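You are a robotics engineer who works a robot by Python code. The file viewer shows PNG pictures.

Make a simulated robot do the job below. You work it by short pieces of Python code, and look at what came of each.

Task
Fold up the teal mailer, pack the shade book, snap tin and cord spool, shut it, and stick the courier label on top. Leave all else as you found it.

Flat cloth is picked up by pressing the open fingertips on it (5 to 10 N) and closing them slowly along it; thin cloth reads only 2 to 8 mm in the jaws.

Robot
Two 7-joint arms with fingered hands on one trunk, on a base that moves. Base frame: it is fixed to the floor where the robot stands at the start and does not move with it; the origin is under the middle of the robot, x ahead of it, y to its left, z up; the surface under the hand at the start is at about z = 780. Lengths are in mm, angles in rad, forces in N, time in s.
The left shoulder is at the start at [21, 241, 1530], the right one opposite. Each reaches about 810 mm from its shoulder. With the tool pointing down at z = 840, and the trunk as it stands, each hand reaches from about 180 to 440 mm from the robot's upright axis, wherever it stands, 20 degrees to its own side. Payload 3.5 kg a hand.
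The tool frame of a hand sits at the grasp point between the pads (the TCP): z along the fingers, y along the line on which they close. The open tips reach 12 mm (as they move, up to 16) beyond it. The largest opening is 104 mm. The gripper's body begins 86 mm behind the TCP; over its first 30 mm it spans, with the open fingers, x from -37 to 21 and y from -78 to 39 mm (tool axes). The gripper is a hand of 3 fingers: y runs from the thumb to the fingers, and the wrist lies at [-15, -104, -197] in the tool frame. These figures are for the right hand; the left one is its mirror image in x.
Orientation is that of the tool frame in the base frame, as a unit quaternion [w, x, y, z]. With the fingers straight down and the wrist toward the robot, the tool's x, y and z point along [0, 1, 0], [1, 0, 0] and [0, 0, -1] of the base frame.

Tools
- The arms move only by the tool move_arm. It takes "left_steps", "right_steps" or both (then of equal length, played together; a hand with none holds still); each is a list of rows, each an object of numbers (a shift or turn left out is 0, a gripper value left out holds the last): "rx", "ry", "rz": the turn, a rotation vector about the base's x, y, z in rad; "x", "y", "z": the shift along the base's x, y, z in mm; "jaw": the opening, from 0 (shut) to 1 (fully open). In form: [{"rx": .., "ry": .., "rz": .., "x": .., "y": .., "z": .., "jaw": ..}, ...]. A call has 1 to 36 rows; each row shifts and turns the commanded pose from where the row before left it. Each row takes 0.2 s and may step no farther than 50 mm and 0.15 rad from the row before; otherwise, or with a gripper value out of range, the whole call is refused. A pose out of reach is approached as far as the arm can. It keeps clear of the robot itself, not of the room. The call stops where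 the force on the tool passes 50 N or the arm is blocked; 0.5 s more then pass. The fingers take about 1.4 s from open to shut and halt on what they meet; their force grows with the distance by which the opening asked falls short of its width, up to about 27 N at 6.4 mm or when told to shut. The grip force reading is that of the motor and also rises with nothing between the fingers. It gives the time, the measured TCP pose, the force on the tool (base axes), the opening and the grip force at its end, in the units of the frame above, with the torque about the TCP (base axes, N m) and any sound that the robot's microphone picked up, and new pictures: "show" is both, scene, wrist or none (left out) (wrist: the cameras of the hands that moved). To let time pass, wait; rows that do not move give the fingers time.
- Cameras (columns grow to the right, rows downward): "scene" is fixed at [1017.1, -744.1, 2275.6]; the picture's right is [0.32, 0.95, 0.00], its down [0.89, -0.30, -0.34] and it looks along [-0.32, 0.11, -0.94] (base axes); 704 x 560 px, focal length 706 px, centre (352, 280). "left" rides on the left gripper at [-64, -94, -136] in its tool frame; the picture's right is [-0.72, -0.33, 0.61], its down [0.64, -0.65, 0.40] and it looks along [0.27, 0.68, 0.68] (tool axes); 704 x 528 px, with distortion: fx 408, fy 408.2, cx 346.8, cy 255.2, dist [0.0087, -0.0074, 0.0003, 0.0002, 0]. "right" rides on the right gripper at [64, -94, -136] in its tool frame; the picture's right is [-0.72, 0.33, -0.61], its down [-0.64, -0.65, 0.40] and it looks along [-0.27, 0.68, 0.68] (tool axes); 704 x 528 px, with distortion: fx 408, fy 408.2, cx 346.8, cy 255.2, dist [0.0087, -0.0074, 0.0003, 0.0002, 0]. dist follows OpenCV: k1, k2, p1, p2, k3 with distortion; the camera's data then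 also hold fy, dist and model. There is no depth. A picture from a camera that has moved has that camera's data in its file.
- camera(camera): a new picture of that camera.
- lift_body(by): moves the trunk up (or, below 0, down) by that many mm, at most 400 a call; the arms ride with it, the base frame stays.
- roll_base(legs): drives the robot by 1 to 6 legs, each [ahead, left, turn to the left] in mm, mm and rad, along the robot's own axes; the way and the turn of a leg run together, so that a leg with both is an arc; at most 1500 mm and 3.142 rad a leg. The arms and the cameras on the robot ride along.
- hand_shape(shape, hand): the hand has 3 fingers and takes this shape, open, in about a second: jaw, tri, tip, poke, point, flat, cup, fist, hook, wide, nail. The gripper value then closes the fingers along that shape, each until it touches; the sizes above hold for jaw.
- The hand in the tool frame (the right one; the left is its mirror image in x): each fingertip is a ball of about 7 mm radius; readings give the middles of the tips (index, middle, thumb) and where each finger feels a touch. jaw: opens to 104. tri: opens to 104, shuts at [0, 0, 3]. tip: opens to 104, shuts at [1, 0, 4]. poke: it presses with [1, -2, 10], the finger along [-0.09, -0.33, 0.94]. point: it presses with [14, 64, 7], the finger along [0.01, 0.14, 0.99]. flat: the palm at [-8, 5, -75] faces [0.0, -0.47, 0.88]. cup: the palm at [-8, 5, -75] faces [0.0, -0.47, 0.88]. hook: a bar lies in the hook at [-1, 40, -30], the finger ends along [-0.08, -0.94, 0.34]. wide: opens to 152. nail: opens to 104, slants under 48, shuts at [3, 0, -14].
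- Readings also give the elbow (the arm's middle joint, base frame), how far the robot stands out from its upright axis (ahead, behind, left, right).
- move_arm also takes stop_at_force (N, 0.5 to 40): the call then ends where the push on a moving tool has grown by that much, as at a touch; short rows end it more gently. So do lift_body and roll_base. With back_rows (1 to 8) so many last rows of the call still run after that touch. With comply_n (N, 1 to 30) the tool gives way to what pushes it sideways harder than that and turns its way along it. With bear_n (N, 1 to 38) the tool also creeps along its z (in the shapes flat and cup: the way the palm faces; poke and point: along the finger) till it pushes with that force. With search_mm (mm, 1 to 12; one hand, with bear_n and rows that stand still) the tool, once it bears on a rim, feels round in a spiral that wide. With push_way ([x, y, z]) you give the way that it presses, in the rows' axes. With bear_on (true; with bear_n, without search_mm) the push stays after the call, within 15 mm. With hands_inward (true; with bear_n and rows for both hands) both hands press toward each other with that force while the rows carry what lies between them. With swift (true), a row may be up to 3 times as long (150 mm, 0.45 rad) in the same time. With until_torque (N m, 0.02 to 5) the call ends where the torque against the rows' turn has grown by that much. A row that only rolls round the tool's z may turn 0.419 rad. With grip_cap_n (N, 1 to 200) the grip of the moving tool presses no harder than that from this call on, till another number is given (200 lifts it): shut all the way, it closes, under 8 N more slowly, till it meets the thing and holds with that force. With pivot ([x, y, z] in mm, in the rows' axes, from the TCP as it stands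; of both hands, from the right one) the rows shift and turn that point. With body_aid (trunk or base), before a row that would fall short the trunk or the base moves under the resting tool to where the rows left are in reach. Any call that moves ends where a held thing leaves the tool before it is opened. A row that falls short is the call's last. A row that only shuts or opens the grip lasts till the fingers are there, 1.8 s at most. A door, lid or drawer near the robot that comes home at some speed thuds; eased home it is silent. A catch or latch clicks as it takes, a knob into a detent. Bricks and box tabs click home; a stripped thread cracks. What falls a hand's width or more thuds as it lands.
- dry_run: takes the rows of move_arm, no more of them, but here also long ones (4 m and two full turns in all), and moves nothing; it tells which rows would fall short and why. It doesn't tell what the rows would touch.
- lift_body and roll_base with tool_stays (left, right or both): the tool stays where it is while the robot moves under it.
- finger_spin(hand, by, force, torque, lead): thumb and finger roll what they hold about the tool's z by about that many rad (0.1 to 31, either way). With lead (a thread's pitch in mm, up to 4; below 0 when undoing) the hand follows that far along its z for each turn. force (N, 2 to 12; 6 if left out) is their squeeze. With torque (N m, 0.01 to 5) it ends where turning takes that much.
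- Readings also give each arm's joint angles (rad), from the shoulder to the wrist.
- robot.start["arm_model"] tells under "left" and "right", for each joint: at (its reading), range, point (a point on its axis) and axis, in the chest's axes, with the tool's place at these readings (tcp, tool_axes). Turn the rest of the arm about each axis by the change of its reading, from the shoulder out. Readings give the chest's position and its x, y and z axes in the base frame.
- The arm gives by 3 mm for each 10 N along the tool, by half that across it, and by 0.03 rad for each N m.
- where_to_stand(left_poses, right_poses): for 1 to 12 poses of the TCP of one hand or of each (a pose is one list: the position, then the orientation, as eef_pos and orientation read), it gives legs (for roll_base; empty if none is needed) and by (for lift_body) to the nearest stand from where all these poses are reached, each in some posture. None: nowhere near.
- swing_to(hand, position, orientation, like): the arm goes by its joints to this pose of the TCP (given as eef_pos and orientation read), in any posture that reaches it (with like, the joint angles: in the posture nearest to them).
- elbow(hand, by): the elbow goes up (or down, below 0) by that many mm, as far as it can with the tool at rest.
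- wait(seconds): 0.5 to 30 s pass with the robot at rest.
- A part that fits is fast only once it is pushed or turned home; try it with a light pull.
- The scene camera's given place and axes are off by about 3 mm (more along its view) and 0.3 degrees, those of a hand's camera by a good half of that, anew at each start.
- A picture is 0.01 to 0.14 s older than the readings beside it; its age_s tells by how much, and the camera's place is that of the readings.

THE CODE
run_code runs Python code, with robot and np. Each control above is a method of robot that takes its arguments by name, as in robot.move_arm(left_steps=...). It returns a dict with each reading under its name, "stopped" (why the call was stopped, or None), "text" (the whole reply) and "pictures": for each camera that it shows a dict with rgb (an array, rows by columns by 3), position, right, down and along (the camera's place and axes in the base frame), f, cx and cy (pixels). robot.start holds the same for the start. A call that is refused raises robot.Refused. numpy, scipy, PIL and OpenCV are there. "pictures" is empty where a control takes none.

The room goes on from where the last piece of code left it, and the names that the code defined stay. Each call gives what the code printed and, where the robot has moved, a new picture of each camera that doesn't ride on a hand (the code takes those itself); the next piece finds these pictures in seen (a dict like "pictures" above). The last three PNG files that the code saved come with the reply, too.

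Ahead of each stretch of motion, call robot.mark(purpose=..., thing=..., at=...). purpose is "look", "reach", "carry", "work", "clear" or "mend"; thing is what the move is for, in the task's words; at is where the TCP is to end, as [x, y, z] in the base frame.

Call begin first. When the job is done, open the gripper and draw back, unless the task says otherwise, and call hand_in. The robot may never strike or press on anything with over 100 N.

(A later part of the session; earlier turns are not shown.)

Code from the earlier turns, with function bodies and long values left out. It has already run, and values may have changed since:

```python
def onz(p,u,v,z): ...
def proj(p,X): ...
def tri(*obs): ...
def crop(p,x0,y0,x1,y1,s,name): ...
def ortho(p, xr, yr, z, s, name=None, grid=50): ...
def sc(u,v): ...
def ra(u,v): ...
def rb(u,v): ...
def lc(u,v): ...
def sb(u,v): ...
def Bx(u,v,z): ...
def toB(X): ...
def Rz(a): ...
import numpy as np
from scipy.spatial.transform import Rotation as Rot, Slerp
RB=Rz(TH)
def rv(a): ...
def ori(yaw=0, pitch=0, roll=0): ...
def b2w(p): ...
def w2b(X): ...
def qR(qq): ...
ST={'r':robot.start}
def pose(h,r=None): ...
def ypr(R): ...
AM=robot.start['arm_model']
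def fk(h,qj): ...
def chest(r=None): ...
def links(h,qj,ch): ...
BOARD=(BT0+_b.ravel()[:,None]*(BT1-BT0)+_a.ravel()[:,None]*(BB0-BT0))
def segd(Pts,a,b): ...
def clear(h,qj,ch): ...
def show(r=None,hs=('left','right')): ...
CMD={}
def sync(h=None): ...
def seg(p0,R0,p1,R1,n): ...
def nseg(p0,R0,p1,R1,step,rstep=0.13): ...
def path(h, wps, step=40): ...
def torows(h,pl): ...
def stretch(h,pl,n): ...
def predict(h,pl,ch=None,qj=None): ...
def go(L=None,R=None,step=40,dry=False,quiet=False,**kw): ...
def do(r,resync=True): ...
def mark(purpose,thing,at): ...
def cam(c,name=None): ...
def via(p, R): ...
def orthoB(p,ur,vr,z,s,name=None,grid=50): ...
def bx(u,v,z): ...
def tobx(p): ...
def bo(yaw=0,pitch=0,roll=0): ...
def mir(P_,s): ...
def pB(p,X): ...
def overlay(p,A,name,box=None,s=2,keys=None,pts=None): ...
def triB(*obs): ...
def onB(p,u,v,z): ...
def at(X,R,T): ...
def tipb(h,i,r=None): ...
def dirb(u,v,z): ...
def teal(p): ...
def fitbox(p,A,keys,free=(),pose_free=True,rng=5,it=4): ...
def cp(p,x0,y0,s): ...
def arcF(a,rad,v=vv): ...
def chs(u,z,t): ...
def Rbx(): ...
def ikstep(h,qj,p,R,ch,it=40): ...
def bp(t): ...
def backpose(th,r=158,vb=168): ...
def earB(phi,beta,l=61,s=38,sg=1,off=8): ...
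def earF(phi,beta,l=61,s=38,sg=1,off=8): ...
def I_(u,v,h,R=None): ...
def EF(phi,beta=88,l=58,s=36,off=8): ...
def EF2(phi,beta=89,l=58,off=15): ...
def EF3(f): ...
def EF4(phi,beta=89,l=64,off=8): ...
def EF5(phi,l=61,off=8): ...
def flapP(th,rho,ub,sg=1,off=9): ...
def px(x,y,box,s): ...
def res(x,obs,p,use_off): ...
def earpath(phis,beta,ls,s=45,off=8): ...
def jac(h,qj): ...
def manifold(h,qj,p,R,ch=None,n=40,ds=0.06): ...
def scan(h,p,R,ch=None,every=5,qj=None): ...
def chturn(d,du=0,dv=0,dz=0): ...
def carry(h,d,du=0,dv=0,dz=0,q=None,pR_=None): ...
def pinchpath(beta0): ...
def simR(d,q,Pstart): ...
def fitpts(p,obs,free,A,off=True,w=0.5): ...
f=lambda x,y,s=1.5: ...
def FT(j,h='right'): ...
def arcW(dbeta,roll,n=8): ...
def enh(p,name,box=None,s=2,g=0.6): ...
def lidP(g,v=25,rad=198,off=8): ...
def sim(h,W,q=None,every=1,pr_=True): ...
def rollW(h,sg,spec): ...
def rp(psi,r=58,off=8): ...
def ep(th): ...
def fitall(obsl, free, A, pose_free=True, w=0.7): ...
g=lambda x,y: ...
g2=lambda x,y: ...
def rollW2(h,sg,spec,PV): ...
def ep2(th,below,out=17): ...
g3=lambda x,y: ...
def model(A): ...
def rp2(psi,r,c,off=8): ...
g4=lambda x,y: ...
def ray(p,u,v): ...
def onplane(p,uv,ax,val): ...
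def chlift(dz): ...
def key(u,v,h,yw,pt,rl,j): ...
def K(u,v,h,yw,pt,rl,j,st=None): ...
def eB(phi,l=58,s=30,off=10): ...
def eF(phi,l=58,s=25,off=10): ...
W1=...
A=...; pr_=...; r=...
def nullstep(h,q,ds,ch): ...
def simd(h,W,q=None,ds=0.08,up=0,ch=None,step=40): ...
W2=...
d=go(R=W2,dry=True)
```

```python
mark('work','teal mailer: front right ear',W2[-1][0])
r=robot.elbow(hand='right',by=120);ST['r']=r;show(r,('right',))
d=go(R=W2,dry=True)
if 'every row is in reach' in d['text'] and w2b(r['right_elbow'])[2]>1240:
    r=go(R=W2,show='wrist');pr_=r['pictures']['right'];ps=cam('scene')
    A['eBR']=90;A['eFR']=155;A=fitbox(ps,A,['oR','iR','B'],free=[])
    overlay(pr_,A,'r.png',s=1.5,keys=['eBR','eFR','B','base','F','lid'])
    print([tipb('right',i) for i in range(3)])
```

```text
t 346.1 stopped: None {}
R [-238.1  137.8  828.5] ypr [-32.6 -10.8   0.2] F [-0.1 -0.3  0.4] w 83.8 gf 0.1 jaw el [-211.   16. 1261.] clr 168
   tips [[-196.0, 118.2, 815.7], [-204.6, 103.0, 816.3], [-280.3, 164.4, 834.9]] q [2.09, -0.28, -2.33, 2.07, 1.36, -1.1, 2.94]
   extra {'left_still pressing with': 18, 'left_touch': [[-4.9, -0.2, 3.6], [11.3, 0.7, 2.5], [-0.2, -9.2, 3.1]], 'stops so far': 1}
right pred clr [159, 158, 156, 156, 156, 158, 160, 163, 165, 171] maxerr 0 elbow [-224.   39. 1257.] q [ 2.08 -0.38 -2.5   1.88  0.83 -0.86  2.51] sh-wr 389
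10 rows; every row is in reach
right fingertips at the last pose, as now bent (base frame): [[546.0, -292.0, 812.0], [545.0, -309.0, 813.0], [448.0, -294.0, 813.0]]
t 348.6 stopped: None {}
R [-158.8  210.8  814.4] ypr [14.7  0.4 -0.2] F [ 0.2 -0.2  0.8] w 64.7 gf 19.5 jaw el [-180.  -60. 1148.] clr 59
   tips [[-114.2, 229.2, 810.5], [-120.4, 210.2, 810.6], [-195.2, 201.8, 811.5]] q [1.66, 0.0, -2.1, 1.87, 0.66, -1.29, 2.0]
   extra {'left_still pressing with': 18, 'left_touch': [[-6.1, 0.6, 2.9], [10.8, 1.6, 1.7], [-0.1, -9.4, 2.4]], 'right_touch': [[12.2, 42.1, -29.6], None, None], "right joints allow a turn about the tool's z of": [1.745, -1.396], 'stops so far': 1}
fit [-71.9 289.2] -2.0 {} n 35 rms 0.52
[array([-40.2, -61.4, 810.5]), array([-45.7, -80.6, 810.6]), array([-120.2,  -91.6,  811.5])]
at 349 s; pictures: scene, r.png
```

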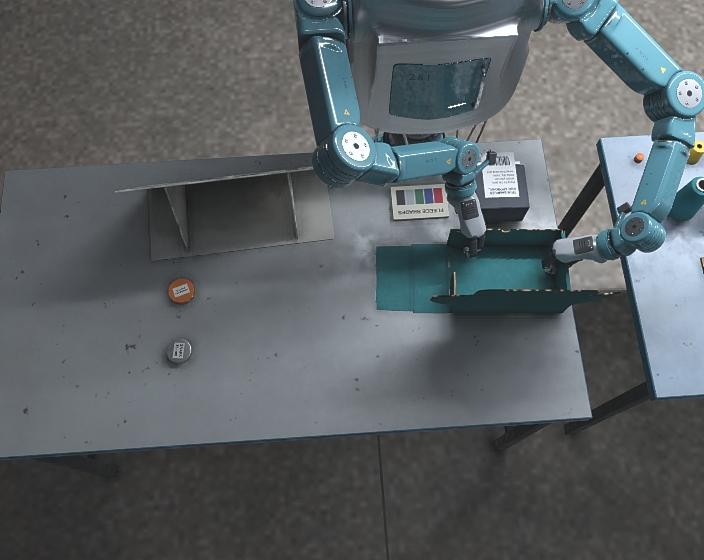

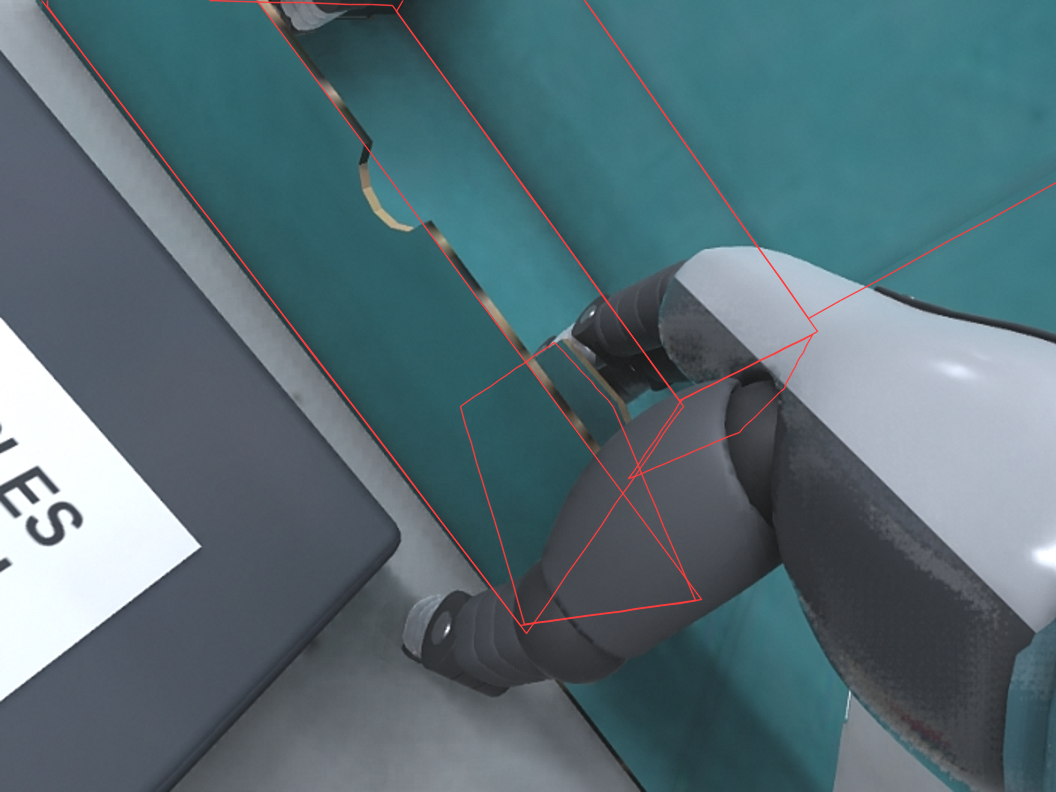

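```python
r=robot.elbow(hand='right',by=110);ST['r']=r;show(r,('right',))
p,R=CMD['right']
r=go(R=[(p+dirb(0,6,0),R,0.05)],grip_cap_n=8)
r=robot.wait(seconds=0.8);ST['r']=r;show(r,('right',))
pr_=cam('right');A['eFR']=175
overlay(pr_,A,'r.png',s=1.5,keys=['eBR','eFR','B','base','F','lid'])
print([tipb('right',i) for i in range(3)])
```

```text
t 350.9 stopped: None {}
R [-158.8  210.6  814.4] ypr [14.6  0.3  0. ] F [ 0.3 -0.9  0.5] w 54.3 gf 0.0 jaw el [-225.   40. 1256.] clr 171
   tips [[-127.5, 224.5, 811.8], [-123.0, 208.7, 810.6], [-192.6, 201.6, 812.0]] q [2.07, -0.38, -2.5, 1.87, 0.83, -0.87, 2.5]
   extra {'left_still pressing with': 18, 'left_touch': [[-5.1, -0.6, 2.3], [11.3, 1.1, 2.4], [-0.2, -9.5, 2.9]], 'right_touch': [[10.2, 28.6, 4.7], None, None], 'stops so far': 1}
t 351.6 stopped: None {}
R [-159.2  217.   816.3] ypr [14.6  0.3  0. ] F [ 0.9 -0.6  0.7] w 40.4 gf 0.0 jaw el [-222.   40. 1253.] clr 170
   tips [[-127.9, 230.9, 813.7], [-134.6, 212.4, 811.9], [-182.6, 211.6, 813.1]] q [2.08, -0.37, -2.47, 1.86, 0.85, -0.88, 2.47]
   extra {'left_still pressing with': 18, 'left_touch': [[-5.2, 1.1, 2.6], [10.9, 1.1, 2.5], [0.6, -9.6, 2.8]], "right joints allow a turn about the tool's z of": [1.745, -3.142], 'stops so far': 1}
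t 352.5 stopped: None {}
R [-159.   217.1  815. ] ypr [14.6  0.3  0. ] F [ 0.7  0.6 -0.6] w 24.4 gf 8.3 jaw el [-220.   41. 1252.] clr 170
   tips [[-136.9, 229.2, 810.8], [-142.4, 210.4, 811.7], [-168.9, 216.0, 813.4]] q [2.07, -0.37, -2.48, 1.86, 0.85, -0.88, 2.47]
   extra {'left_mean force': [-2.13, 1.74, 17.08], 'left_still pressing with': 18, 'left_touch': [[-4.9, 0.9, 2.4], [11.7, 1.1, 1.7], [0.3, -8.7, 3.4]], 'right_mean force': [0.85, -0.43, 0.19], 'right_touch': [None, [-7.9, 9.1, 3.9], None], 'stops so far': 1}
[array([-62.9, -62.1, 810.8]), array([-67.7, -81.1, 811.7]), array([-94.4, -76.5, 813.4])]
at 353 s; pictures: scene, r.png
```

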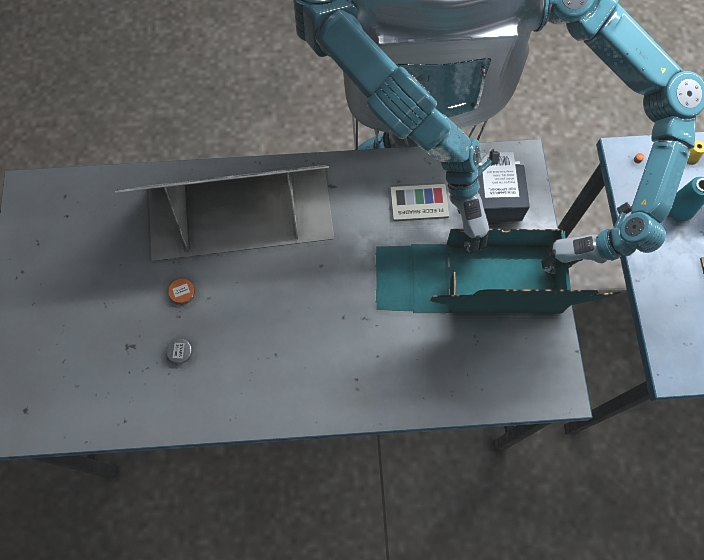

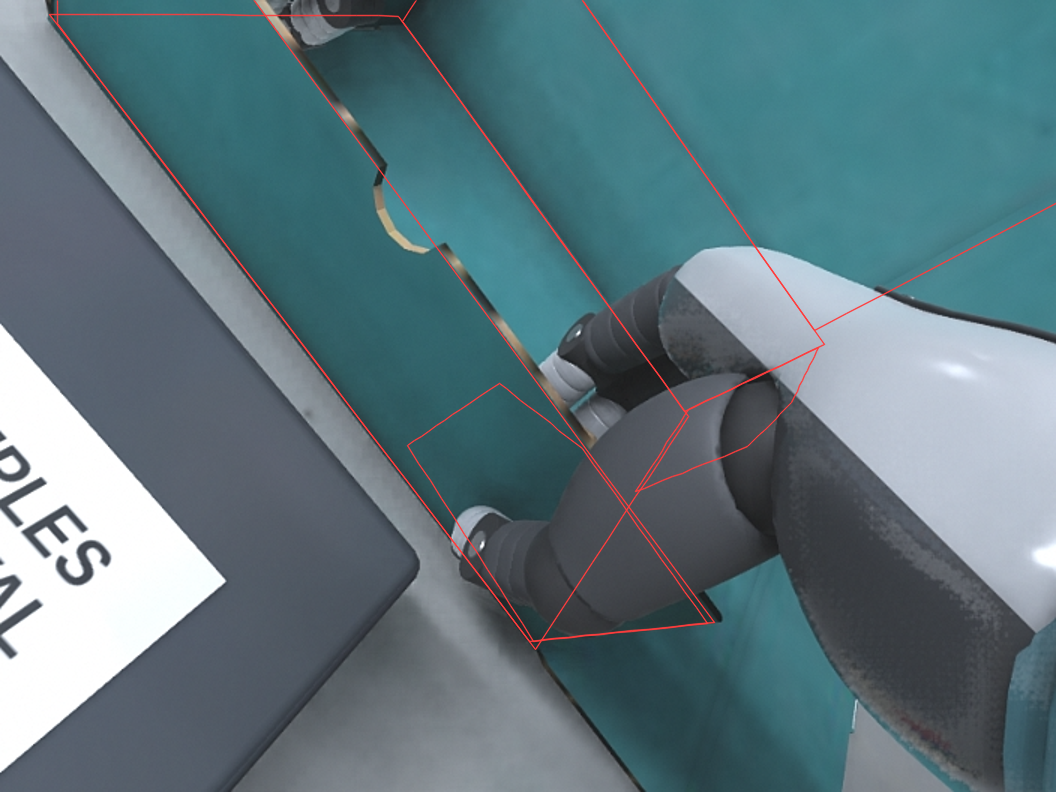

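```python
r=robot.wait(seconds=0.8);ST['r']=r;show(r,('right',))
print([tipb('right',i) for i in range(3)])
```

```text
t 353.7 stopped: None {}
R [-158.4  216.4  816.1] ypr [14.7  0.6  0.1] F [2.2 0.5 0.7] w 15.2 gf 8.3 jaw el [-222.   38. 1252.] clr 170
   tips [[-140.7, 227.0, 813.4], [-145.1, 209.0, 812.2], [-163.8, 216.4, 815.2]] q [2.07, -0.37, -2.47, 1.86, 0.85, -0.88, 2.47]
   extra {'left_mean force': [-2.4, 1.52, 17.29], 'left_still pressing with': 18, 'left_touch': [[-5.5, 1.0, 3.3], [10.7, 1.3, 2.0], [-0.3, -8.6, 3.1]], 'right_mean force': [2.57, 0.14, 0.68], 'right_touch': [[8.0, 14.4, 3.7], [-9.2, 6.7, 5.5], [-0.8, -0.9, -0.7]], 'stops so far': 1}
[array([-66.6, -64.6, 813.4]), array([-70.3, -82.7, 812.2]), array([-89.3, -75.9, 815.2])]
at 354 s; pictures: scene
```

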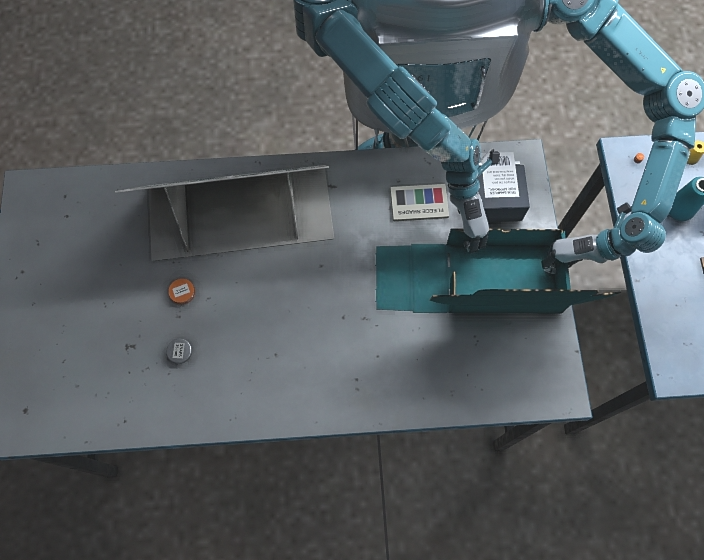

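```python
KS={'pre':(-45,-305,20,-55,-28,0,0.8),'hook':(-45,-266,20,-55,-28,0,0.8),'u25':(-45,-250,52,-45,-22,0,0.8),'u45':(-45,-225,86,-28,-14,0,0.75),'u70':(-42,-180,118,-3,-4,0,0.7),'u90':(-40,-142,130,25,6,0,0.7),'p135':(-35,-100,120,62,14,-3,0.7),'p180':(-30,-75,88,83,4,-6,0.65),'fin':(-28,-112,32,88,0,-6,0.1)}
q0=np.array(ST['r']['right_joint angles'])
for dz in (0,60,100,130,160):
    ch=chlift(dz);q=q0;out=[]
    pL,RL=pose('left');qL,e=ikstep('left',ST['r']['left_joint angles'],pL,RL,ch,it=80);LL=links('left',qL,ch)
    for k,v in KS.items():
        p,R_=key(*v);m=manifold('right',q,p,R_,ch,n=25);cl=[clear('right',a,ch) for a,e in m];zs=[links('right',a,ch)['el'][2] for a,e in m]
        i=int(np.argmax(zs));q=m[min(i+6,len(m)-1)][0] if i==0 else m[max(i-6,0)][0];Lk=links('right',q,ch)
        out.append(f"{k}:{max(cl):.0f}/{min(cl):.0f} sw{np.linalg.norm(Lk['sh']-Lk['wr']):.0f}")
    print(dz,'L sw',round(np.linalg.norm(LL['sh']-LL['wr'])),out)
```

```text
0 L sw 486 ['pre:57/-7 sw364', 'hook:86/-40 sw379', 'u25:120/-19 sw366', 'u45:146/7 sw345', 'u70:162/39 sw318', 'u90:131/44 sw288', 'p135:58/13 sw327', 'p180:102/85 sw398', 'fin:84/82 sw429']
60 L sw 519 ['pre:60/-1 sw394', 'hook:88/-25 sw409', 'u25:119/-3 sw392', 'u45:146/14 sw369', 'u70:162/35 sw341', 'u90:127/35 sw315', 'p135:59/11 sw358', 'p180:104/86 sw426', 'fin:84/83 sw461']
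100 L sw 543 ['pre:61/2 sw418', 'hook:87/-15 sw432', 'u25:121/5 sw414', 'u45:146/27 sw389', 'u70:162/38 sw361', 'u90:124/41 sw338', 'p135:59/13 sw383', 'p180:105/88 sw447', 'fin:83/50 sw485']
130 L sw 563 ['pre:62/5 sw438', 'hook:88/-5 sw451', 'u25:119/16 sw432', 'u45:146/35 sw406', 'u70:162/46 sw378', 'u90:122/46 sw358', 'p135:59/16 sw403', 'p180:106/91 sw465', 'fin:83/19 sw504']
160 L sw 583 ['pre:63/10 sw459', 'hook:89/7 sw471', 'u25:120/29 sw451', 'u45:146/48 sw425', 'u70:161/58 sw396', 'u90:121/54 sw379', 'p135:60/21 sw424', 'p180:106/93 sw484', 'fin:81/3 sw525']
at 354 s; pictures: none, as the robot has not moved
```

```python
def clr5(h,qj,ch):
    L=links(h,qj,ch)
    return [round(x) for x in (segd(BOARD,L['sh'],L['el'])-50,segd(BOARD,L['el'],L['wr'])-45,segd(BOARD,L['wr'],L['palm'])-40,segd(BOARD,L['palm'],L['tcp'])-30,segd(BOARD,L['wr'],L['cam'])-22)]
ch=chest();q=q0
print(np.array(AM['right']['range']).round(2))
for k,v in KS.items():
    p,R_=key(*v);m=manifold('right',q0,p,R_,ch,n=30);print(k,'tcp',p.round(),'wr',links('right',m[0][0],ch)['wr'].round())
    for a,e in m[::8]+[m[-1]]: print('    el',links('right',a,ch)['el'].round(),clr5('right',a,ch),round(e),a.round(2))
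```

```text
[[-1.15  2.97]
 [-0.4   2.57]
 [-2.57  2.57]
 [ 0.03  2.51]
 [-2.86  2.86]
 [-2.01  2.01]
 [-3.    3.  ]]
pre tcp [-148.   22.  827.] wr [-160.   13. 1050.]
    el [-196. -156. 1270.] [159, 57, 81, 126, 100] 0 [ 2.11  0.28 -2.55  1.99  1.52 -0.79  2.62]
    el [-198. -207. 1219.] [122, 40, 81, 126, 100] 0 [ 1.93  0.47 -2.29  1.99  1.39 -1.06  2.58]
    el [-210. -238. 1163.] [69, 20, 81, 126, 100] 0 [ 1.7   0.6  -2.    1.99  1.27 -1.3   2.51]
    el [-227. -253. 1107.] [17, -3, 81, 126, 100] 0 [ 1.45  0.66 -1.7   1.99  1.15 -1.52  2.43]
    el [-243. -254. 1067.] [-5, -28, 81, 126, 100] 0 [ 1.25  0.66 -1.46  1.99  1.05 -1.66  2.36]
hook tcp [-147.   61.  827.] wr [-159.   52. 1050.]
    el [-192. -114. 1273.] [159, 85, 116, 152, 135] 0 [ 2.11  0.14 -2.53  1.92  1.62 -0.76  2.64]
    el [-187. -165. 1224.] [124, 63, 116, 152, 135] 0 [ 1.94  0.33 -2.29  1.92  1.46 -1.03  2.62]
    el [-194. -200. 1166.] [73, 35, 116, 152, 135] 0 [ 1.72  0.46 -2.01  1.92  1.31 -1.29  2.57]
    el [-209. -217. 1108.] [14, 6, 116, 152, 135] 0 [ 1.47  0.53 -1.72  1.92  1.18 -1.52  2.49]
    el [-231. -218. 1051.] [-26, -38, 116, 152, 135] 0 [ 1.22  0.53 -1.42  1.92  1.02 -1.73  2.39]
    el [-231. -218. 1051.] [-26, -38, 116, 152, 135] 0 [ 1.22  0.53 -1.42  1.92  1.02 -1.73  2.39]
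u25 tcp [-154.   75.  855.] wr [-180.   81. 1077.]
    el [-209.  -71. 1310.] [185, 121, 132, 154, 159] 0 [ 2.24 -0.01 -2.54  1.98  1.65 -0.75  2.59]
    el [-190. -127. 1264.] [153, 100, 132, 154, 159] 0 [ 2.07  0.2  -2.33  1.98  1.48 -1.04  2.59]
    el [-185. -168. 1205.] [108, 70, 132, 154, 159] 0 [ 1.85  0.35 -2.08  1.98  1.34 -1.31  2.55]
    el [-193. -191. 1142.] [49, 34, 132, 154, 159] 0 [ 1.61  0.44 -1.8   1.98  1.2  -1.56  2.47]
    el [-210. -197. 1080.] [-14, -9, 132, 154, 159] 0 [ 1.36  0.46 -1.52  1.98  1.04 -1.78  2.36]
    el [-216. -196. 1065.] [-28, -23, 132, 154, 159] 0 [ 1.29  0.46 -1.45  1.98  1.   -1.83  2.33]
u45 tcp [-161.   90.  882.] wr [-215.  104. 1098.]
    el [-242.  -22. 1347.] [211, 154, 146, 161, 181] 0 [ 2.4  -0.18 -2.54  2.07  1.56 -0.7   2.56]
    el [-207.  -82. 1307.] [182, 138, 146, 161, 181] 0 [ 2.22  0.05 -2.36  2.07  1.42 -1.    2.53]
    el [-187. -130. 1249.] [142, 108, 146, 161, 181] 0 [ 2.01  0.22 -2.14  2.07  1.3  -1.29  2.46]
    el [-183. -161. 1182.] [88, 69, 146, 161, 181] 0 [ 1.76  0.34 -1.9   2.07  1.16 -1.56  2.37]
    el [-193. -175. 1115.] [23, 24, 146, 161, 181] 0 [ 1.5   0.39 -1.64  2.07  1.01 -1.79  2.24]
    el [-203. -176. 1083.] [-10, -5, 146, 161, 181] 0 [ 1.37  0.39 -1.51  2.07  0.93 -1.9   2.17]
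u70 tcp [-163.  117.  906.] wr [-254.  110. 1110.]
    el [-283.   21. 1374.] [230, 170, 162, 180, 193] 0 [ 2.57 -0.33 -2.53  2.19  1.16 -0.62  2.69]
    el [-234.  -41. 1345.] [208, 162, 162, 180, 193] 0 [ 2.37 -0.1  -2.39  2.19  1.16 -0.92  2.5 ]
    el [-199.  -96. 1292.] [172, 138, 162, 180, 193] 0 [ 2.16  0.1  -2.21  2.19  1.09 -1.2   2.35]
    el [-182. -135. 1224.] [123, 100, 162, 180, 193] 0 [ 1.91  0.25 -2.    2.19  1.   -1.46  2.19]
    el [-184. -158. 1152.] [61, 53, 162, 180, 193] 0 [ 1.64  0.33 -1.76  2.19  0.87 -1.69  2.02]
    el [-194. -163. 1100.] [9, 14, 162, 180, 193] 0 [ 1.44  0.35 -1.58  2.19  0.75 -1.84  1.88]
u90 tcp [-158.  134.  910.] wr [-267.   71. 1095.]
    el [-244.  -31. 1355.] [214, 131, 137, 183, 155] 0 [ 2.43 -0.14 -2.54  2.31  0.51 -0.85  2.65]
    el [-210.  -91. 1316.] [188, 120, 137, 183, 155] 0 [ 2.26  0.07 -2.39  2.31  0.59 -1.    2.33]
    el [-190. -144. 1258.] [149, 95, 137, 183, 155] 0 [ 2.04  0.26 -2.2   2.31  0.62 -1.18  2.05]
    el [-188. -181. 1188.] [93, 60, 137, 183, 155] 0 [ 1.79  0.4  -1.97  2.31  0.59 -1.35  1.8 ]
    el [-200. -200. 1117.] [24, 20, 137, 183, 155] 0 [ 1.51  0.47 -1.72  2.31  0.52 -1.49  1.56]
    el [-202. -201. 1109.] [15, 15, 137, 183, 155] 0 [ 1.48  0.47 -1.68  2.31  0.51 -1.51  1.53]
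p135 tcp [-134.  154.  894.] wr [-203.   22. 1061.]
    el [-201. -138. 1290.] [173, 60, 77, 195, 95] 0 [ 2.18  0.22 -2.57  2.15 -0.23 -0.58  2.28]
    el [-201. -138. 1290.] [173, 60, 77, 195, 95] 0 [ 2.18  0.22 -2.57  2.15 -0.23 -0.58  2.28]
p180 tcp [-113.  175.  870.] wr [-137.   59. 1060.]
    el [-194. -103. 1280.] [164, 102, 134, 242, 150] 0 [ 2.14  0.1  -2.54  1.84 -0.66 -0.11  2.49]
    el [-193. -112. 1274.] [160, 99, 134, 242, 149] 0 [ 2.11  0.14 -2.51  1.84 -0.34 -0.09  2.13]
    el [-191. -118. 1269.] [157, 97, 134, 242, 149] 0 [ 2.1   0.16 -2.48  1.84 -0.01 -0.09  1.78]
    el [-190. -125. 1264.] [153, 94, 134, 242, 149] 0 [ 2.08  0.18 -2.45  1.84  0.32 -0.09  1.43]
    el [-189. -132. 1257.] [148, 91, 134, 242, 149] 0 [ 2.05  0.21 -2.42  1.84  0.64 -0.11  1.08]
    el [-187. -145. 1244.] [139, 85, 134, 242, 149] 0 [ 2.01  0.26 -2.35  1.84  0.94 -0.16  0.73]
    el [-187. -145. 1244.] [139, 85, 134, 242, 149] 0 [ 2.01  0.26 -2.35  1.84  0.94 -0.16  0.73]
fin tcp [-107.  166.  816.] wr [-120.   62. 1014.]
    el [-182.  -99. 1234.] [130, 84, 147, 257, 163] 0 [ 1.98  0.09 -2.54  1.69 -1.27 -0.02  2.95]
    el [-182. -102. 1232.] [129, 83, 147, 257, 163] 0 [ 1.97  0.1  -2.53  1.69 -0.94 -0.01  2.61]
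    el [-182. -103. 1232.] [128, 83, 147, 257, 163] 0 [ 1.97  0.11 -2.52  1.69 -0.6  -0.01  2.27]
    el [-182. -103. 1231.] [128, 82, 147, 257, 163] 0 [ 1.97  0.11 -2.52  1.69 -0.26 -0.01  1.93]
    el [-182. -104. 1231.] [128, 82, 147, 257, 163] 0 [ 1.97  0.11 -2.52  1.69  0.08 -0.01  1.59]
    el [-182. -104. 1231.] [127, 82, 147, 257, 163] 0 [ 1.97  0.11 -2.52  1.69  0.42 -0.01  1.25]
    el [-182. -105. 1230.] [127, 82, 147, 257, 163] 0 [ 1.96  0.11 -2.51  1.69  0.75 -0.01  0.91]
    el [-182. -105. 1230.] [127, 81, 147, 257, 163] 0 [ 1.96  0.12 -2.51  1.69  0.97 -0.01  0.69]
at 354 s; pictures: none, as the robot has not moved
```

```python
sync();p,R=CMD['right'];pL,RL=CMD['left'];PL=np.array([3,-4,3.]);XL=pL+RL@PL;ypL=ypr(RL);print(XL,ypL,tobx(XL))
RW=[(p,R,0.4),(p+dirb(2,-2,10),R,0.55),(p+dirb(6,-8,48),bo(12,-2,0),0.62),(p+dirb(10,-20,88),bo(6,-5,0),0.7)]
def Ltilt(dp,dz): R_=ori(ypL[0],ypL[1]+dp,ypL[2]);return (at(XL+[0,0,dz]+dirb(0,0.1*dp,0),R_,PL),R_,None)
LW=[Ltilt(0,2),Ltilt(5,2.5),Ltilt(10,2.5),Ltilt(15,2.5),Ltilt(20,2.5)]
simd('right',RW);sim('left',LW)
d=go(R=RW,dry=True);d2=go(L=LW,dry=True)
if 'every row is in reach' in d['text'] and 'every row is in reach' in d2['text']:
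    mark('clear','teal mailer: front right ear',RW[-1][0])
    r=go(R=RW,grip_cap_n=27)
    mark('work','teal mailer: tip it to free the right side flap',LW[-1][0])
    r=go(L=LW+[(None,None,None)]);print(r['left_moment'])
    ps=cam('scene');pl_=cam('left');pr_=cam('right')
    A.update(eFR=86,eBR=90,tilt=0)
    overlay(ps,A,'s.png',box=(360,190,640,330),s=4,keys=['oR','iR','B','F','eFR','eBR']);overlay(pr_,A,'r.png',s=1.5,keys=['oR','iR','B','F','eFR','eBR']);overlay(pl_,A,'l.png',s=1.5,keys=['oR','iR','F','oL'])
```

```text
[-89.04921142 412.45626395 792.14482127] [-91.1   5.8   4.3] [-21.42696935 122.62333359 792.14482127]
clr,elz,wr_u,err [(162, 1247, -257, 0), (159, 1249, -255, 0), (170, 1274, -246, 0), (171, 1281, -241, 0), (171, 1285, -235, 0)] [ 2.13 -0.08 -2.17  1.93  1.19 -1.08  2.14]
0 [-25. 119.  16.] camB [-164.  518.  918.] el [-345.  608. 1066.] toOther 250 sw 486 clr 515 e 0 [ 1.09  0.91 -1.26  1.37 -1.12  1.07  1.61]
1 [-25. 120.  17.] camB [-163.  529.  909.] el [-348.  607. 1060.] toOther 251 sw 496 clr 515 e 0 [ 1.06  0.91 -1.22  1.3  -1.02  1.11  1.5 ]
2 [-25. 121.  17.] camB [-162.  539.  899.] el [-348.  603. 1052.] toOther 252 sw 508 clr 515 e 0 [ 1.02  0.89 -1.18  1.22 -0.93  1.17  1.4 ]
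3 [-25. 121.  17.] camB [-161.  549.  887.] el [-347.  598. 1045.] toOther 252 sw 521 clr 515 e 0 [ 0.99  0.86 -1.14  1.13 -0.85  1.23  1.3 ]
4 [-25. 122.  18.] camB [-160.  557.  875.] el [-343.  590. 1037.] toOther 253 sw 534 clr 515 e 0 [ 0.97  0.82 -1.11  1.02 -0.78  1.31  1.22]
right pred clr [170, 173, 191, 199, 206] maxerr 0 elbow [-240.    3. 1331.] q [ 2.34 -0.25 -2.34  1.93  1.3  -0.81  2.25] sh-wr 377
5 rows; every row is in reach
right fingertips at the last pose, as now bent (base frame): [[523.0, -311.0, 899.0], [510.0, -325.0, 899.0], [497.0, -310.0, 904.0]]
left pred clr [515, 515, 515, 515, 515] maxerr 0 elbow [-343.  590. 1037.] q [ 0.97  0.82 -1.11  1.02 -0.78  1.31  1.22] sh-wr 534
5 rows; every row is in reach
left fingertips at the last pose, as now bent (base frame): [[614.0, -126.0, 788.0], [630.0, -132.0, 790.0], [625.0, -113.0, 782.0]]
t 356.2 stopped: None {}
R [-151.4  195.9  901.5] ypr [ 4.1 -5.3  0.1] F [-1.6  0.4 -1. ] w 74.3 gf 0.0 jaw el [-199.  -46. 1277.] clr 165
   tips [[-106.6, 205.2, 893.5], [-106.7, 188.2, 892.7], [-196.0, 192.7, 902.7]] q [2.12, -0.06, -2.15, 1.94, 1.18, -1.1, 2.13]
   extra {'left_still pressing with': 18, 'left_touch': [[-4.9, 0.8, 3.5], [10.3, 1.6, 1.5], [-0.5, -9.5, 2.8]], "right joints allow a turn about the tool's z of": [1.745, -1.222], 'stops so far': 1}
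t 357.7 stopped: None {}
L [-92.1 412.7 796.6] ypr [-91.2  25.    4.2] F [-0.5  0.3 11.7] w 4.0 gf 26.6 jaw el [-343.  595. 1033.] clr 513
   tips [[-97.4, 406.0, 794.9], [-81.8, 406.3, 796.8], [-92.1, 422.1, 789.8]] q [0.98, 0.83, -1.11, 1.05, -0.79, 1.3, 1.24]
   extra {'left_touch': [[-5.2, 2.0, 2.8], [11.9, 2.3, 2.1], [-0.4, -8.4, 4.3]], 'right_touch': [None, [-13.0, 43.6, 12.3], None], "left joints allow a turn about the tool's z of": [6.283, -1.222], 'stops so far': 1}
[0.94, -0.28, 0.2]
at 358 s; pictures: scene, s.png, r.png, l.png
```

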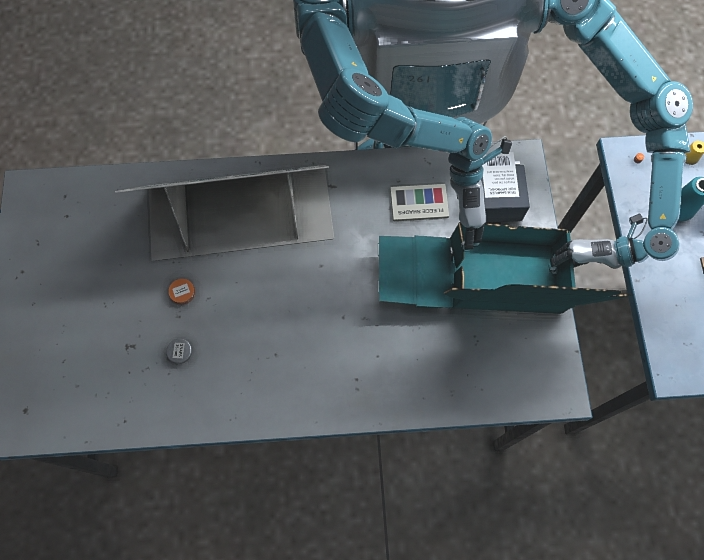

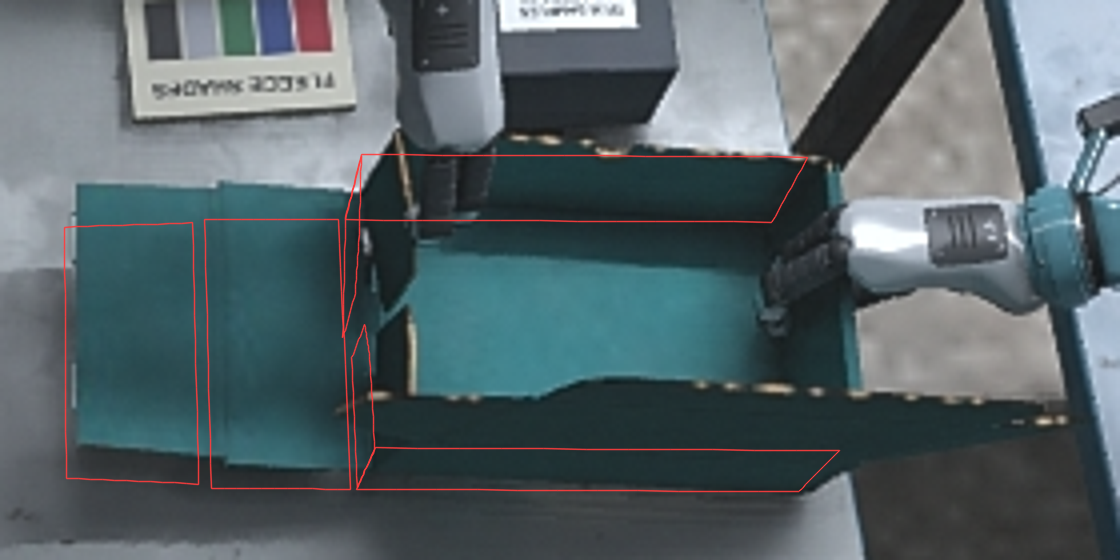

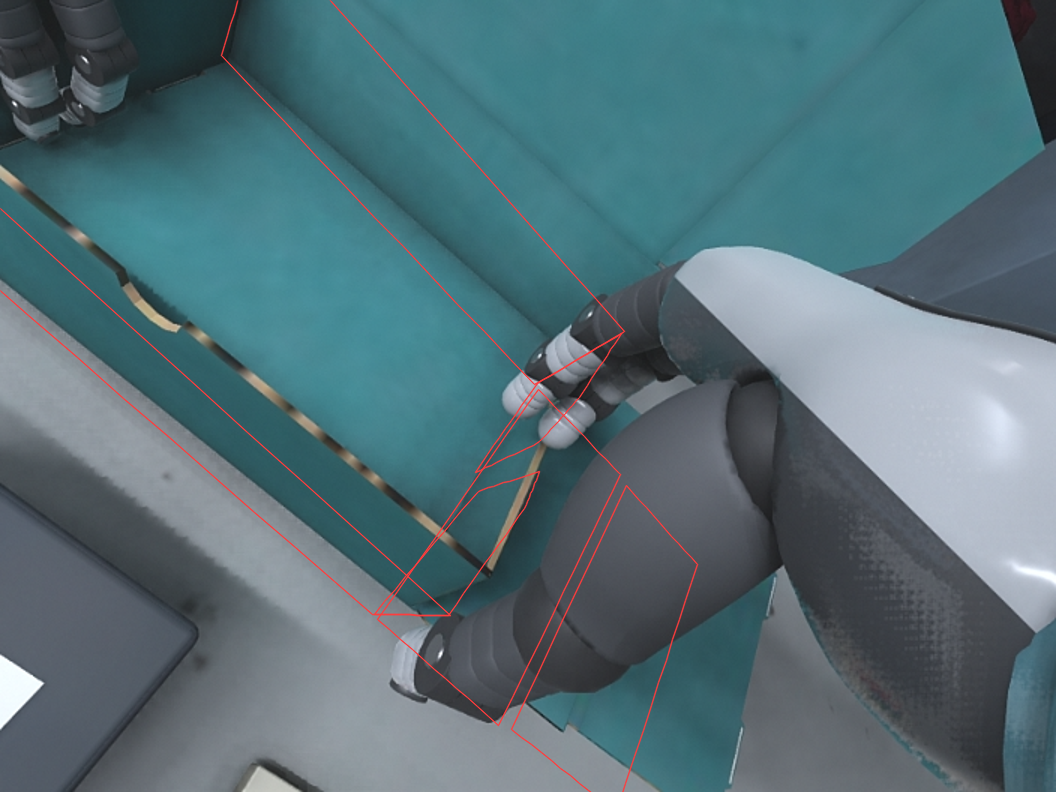

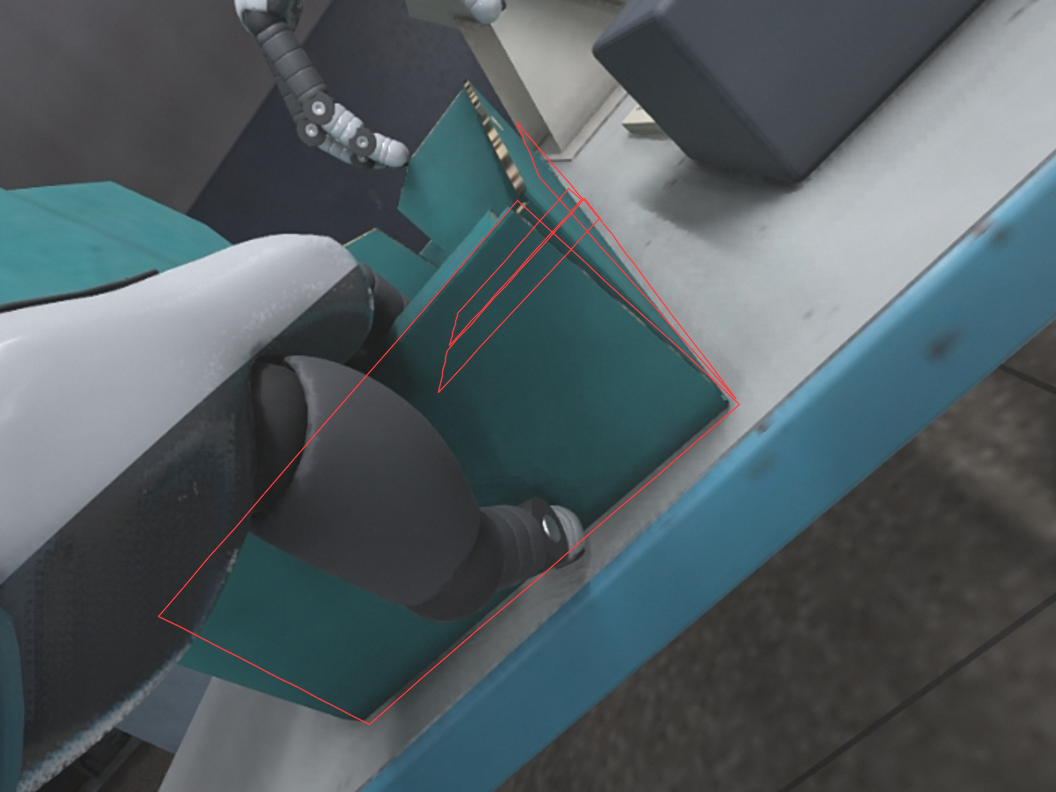

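```python
show(r,('right',));print(r['right_moment'])
g=lambda x,y:px(x,y,(360,190),4);g2=lambda x,y:px(x,y,(0,0),1.5)
M=model(A);print({k:np.array([tobx(x) for x in M[k]]).round().tolist() for k in ('iR','oR','F','B','eFR')})
```

```text
t 357.7 stopped: None {}
R [-150.2  197.1  905.1] ypr [ 4.1 -5.   0.2] F [-0.1  0.6  3.7] w 72.4 gf 0.2 jaw el [-199.  -46. 1282.] clr 165
   tips [[-106.7, 206.6, 896.7], [-105.4, 189.4, 896.5], [-195.2, 193.8, 906.1]] q [2.13, -0.06, -2.15, 1.95, 1.18, -1.11, 2.13]
   extra {'left_touch': [[-5.2, 2.0, 2.8], [11.9, 2.3, 2.1], [-0.4, -8.4, 4.3]], 'right_touch': [None, [-13.0, 43.6, 12.3], None], "left joints allow a turn about the tool's z of": [6.283, -1.222], 'stops so far': 1}
[-0.05, -0.15, 0.03]
{'iR': [[-79.0, -210.0, 781.0], [78.0, -210.0, 781.0], [76.0, -284.0, 781.0], [-76.0, -283.0, 781.0]], 'oR': [[-81.0, -126.0, 781.0], [81.0, -126.0, 781.0], [81.0, -203.0, 781.0], [-81.0, -203.0, 781.0]], 'F': [[-81.0, -122.0, 781.0], [-88.0, -122.0, 857.0], [-88.0, 122.0, 857.0], [-81.0, 122.0, 781.0]], 'B': [[81.0, -122.0, 781.0], [82.0, -122.0, 858.0], [82.0, 122.0, 858.0], [81.0, 123.0, 781.0]], 'eFR': [[-81.0, -122.0, 784.0], [-5.0, -128.0, 790.0], [-10.0, -128.0, 846.0], [-36.0, -126.0, 856.0], [-87.0, -122.0, 855.0]]}
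at 358 s; pictures: none, as the robot has not moved
```

```python
model2=model
def model(A):
    M=model2(A);t=A.get('tl',0)
    if not t: return M
    H_=bx(0,126,781.2);Rt=rv(dirb(-1,0,0)*np.radians(t))
    return {k:(v-H_)@Rt.T+H_ for k,v in M.items()}
mark('mend','teal mailer: ease the tilt',Ltilt(9,3.5)[0])
r=go(L=[Ltilt(14,3.5),Ltilt(9,3.5),(None,None,None)]);print(r['left_moment'],r.get('right_touch'))
ps=cam('scene');pl_=cam('left');pr_=cam('right')
A.update(tl=9);A=fitbox(ps,A,['oR','iR','B'],free=['tl'],rng=6)
overlay(ps,A,'s.png',box=(360,190,640,330),s=4,keys=['oR','iR','B','F','eFR','eBR']);overlay(pr_,A,'r.png',s=1.5,keys=['oR','iR','B','F','eFR','eBR']);overlay(pl_,A,'l.png',s=1.5,keys=['eFR','eBR','F','oL'])
```

```text
t 358.4 stopped: None {}
L [-91.6 410.  796.3] ypr [-91.1  14.9   4.3] F [-0.2  1.  10.2] w 4.1 gf 27.1 jaw el [-347.  608. 1049.] clr 514
   tips [[-96.8, 403.7, 793.4], [-81.1, 402.4, 795.4], [-91.7, 420.5, 791.2]] q [1.03, 0.9, -1.18, 1.24, -0.95, 1.16, 1.42]
   extra {'left_touch': [[-5.7, 1.8, 2.8], [10.5, 1.2, 1.6], [0.0, -8.4, 3.0]], "left joints allow a turn about the tool's z of": [5.934, -0.873], 'stops so far': 1}
[0.13, -0.09, 0.04] None
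fit [-70.9 289. ] -1.78 {'tl': np.float64(1.4)} n 35 rms 1.23
at 358 s; pictures: scene, s.png, r.png, l.png
```

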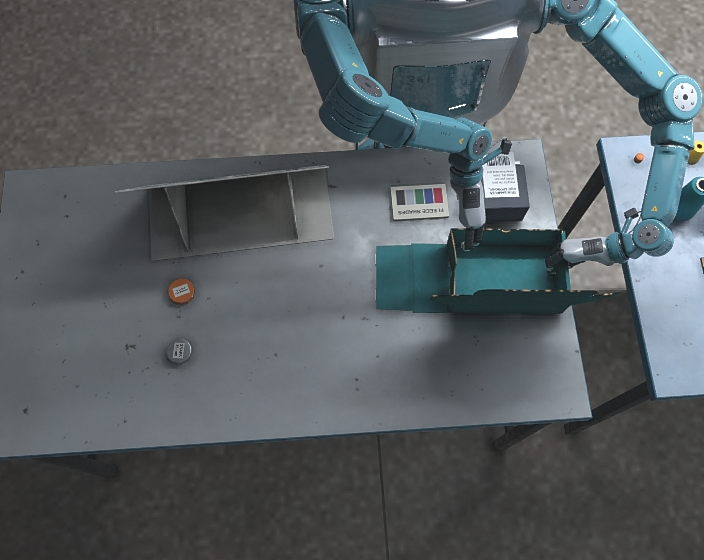

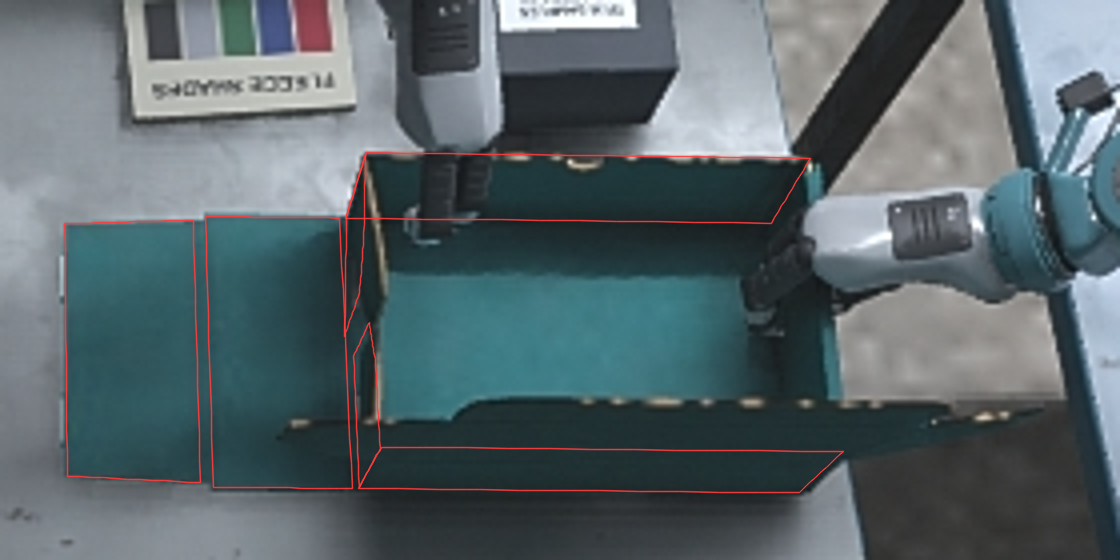

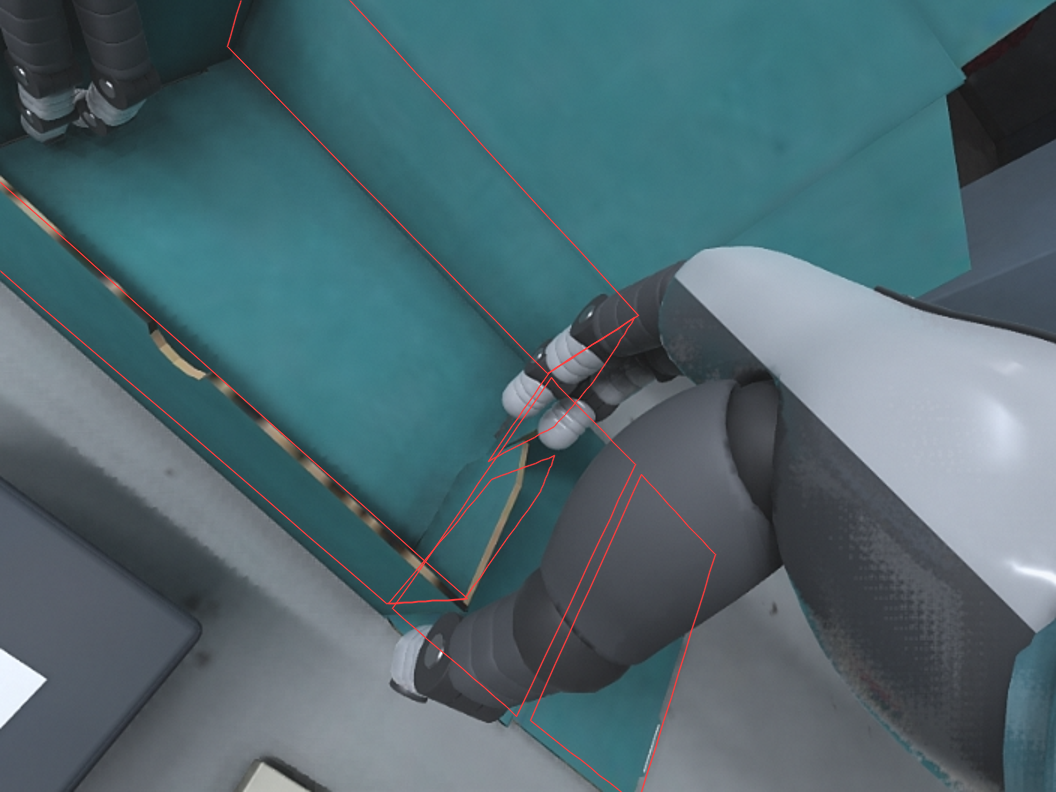

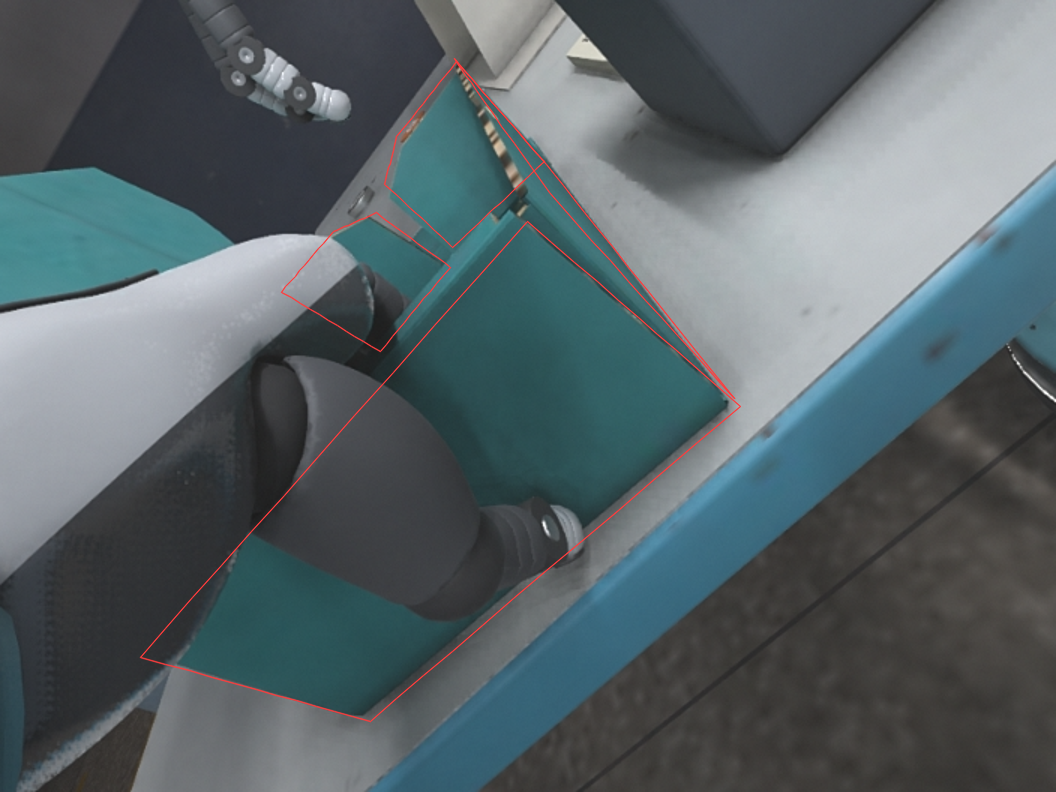

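```python
def highq(h,p,R_,q0,back=2):
    m=manifold(h,q0,p,R_,chest(),n=40);zs=[links(h,a,chest())['el'][2] for a,e in m];i=int(np.argmax(zs))
    return m[min(i+back,len(m)-1)][0] if i<len(m)/2 else m[max(i-back,0)][0]
def jpath(h,q0,q1,n=8,j=0.8):
    for t in np.linspace(0,1,n+1):
        q=np.array(q0)*(1-t)+np.array(q1)*t;ch=chest();tt,Rt,_,_=fk(h,q);p=ch[1]@tt+ch[0];R_=ch[1]@Rt
        print(round(t,2),'tips',(tobx(p+R_@FT(j,h))-[0,0,781.2]).round(),'thumb',(tobx(p+R_@np.array([0,-8-52*j,3]))-[0,0,781.2]).round(),ypr(R_),'clr',round(clear(h,q,ch)),'el',links(h,q,ch)['el'].round())
def wq(R_):
    x,y,z,w=Rot.from_matrix(RB@R_).as_quat();return [float(w),float(x),float(y),float(z)]
pP,RP=key(-45,-300,62,-55,-28,0,0.7)
qn=ST['r']['right_joint angles'];qP=highq('right',pP,RP,qn);print(qP.round(2));jpath('right',qn,qP,j=0.7)
WP=[K(-45,-302,42,-55,-28,0,0.8),K(-45,-300,22,-55,-28,0,0.8)]
```

```text
[ 2.21  0.34 -2.49  2.04  1.63 -0.86  2.53]
0.0 tips [-34. -94. 114.] thumb [-122. -101.  122.] [ 4.  -5.3  0. ] clr 165 el [-200.  -45. 1279.]
0.12 tips [ -28. -124.  105.] thumb [-115. -120.  118.] [-2.9 -8.2  0.8] clr 160 el [-198.  -60. 1282.]
0.25 tips [ -24. -153.   98.] thumb [-109. -138.  115.] [-10.  -11.1   1.4] clr 150 el [-197.  -76. 1285.]
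0.38 tips [ -22. -181.   91.] thumb [-104. -156.  112.] [-17.4 -14.1   1.9] clr 139 el [-197.  -92. 1287.]
0.5 tips [ -23. -208.   84.] thumb [ -99. -173.  110.] [-25. -17.   2.] clr 127 el [-198. -108. 1289.]
0.62 tips [ -26. -233.   78.] thumb [ -96. -190.  108.] [-32.7 -19.8   2. ] clr 115 el [-199. -124. 1290.]
0.75 tips [ -30. -257.   72.] thumb [ -92. -206.  107.] [-40.6 -22.7   1.6] clr 103 el [-201. -140. 1291.]
0.88 tips [ -37. -280.   67.] thumb [ -90. -221.  105.] [-48.7 -25.4   1. ] clr 91 el [-204. -156. 1292.]
1.0 tips [ -45. -300.   62.] thumb [ -87. -235.  104.] [-56.8 -28.    0. ] clr 78 el [-208. -172. 1292.]
at 358 s; pictures: none, as the robot has not moved
```

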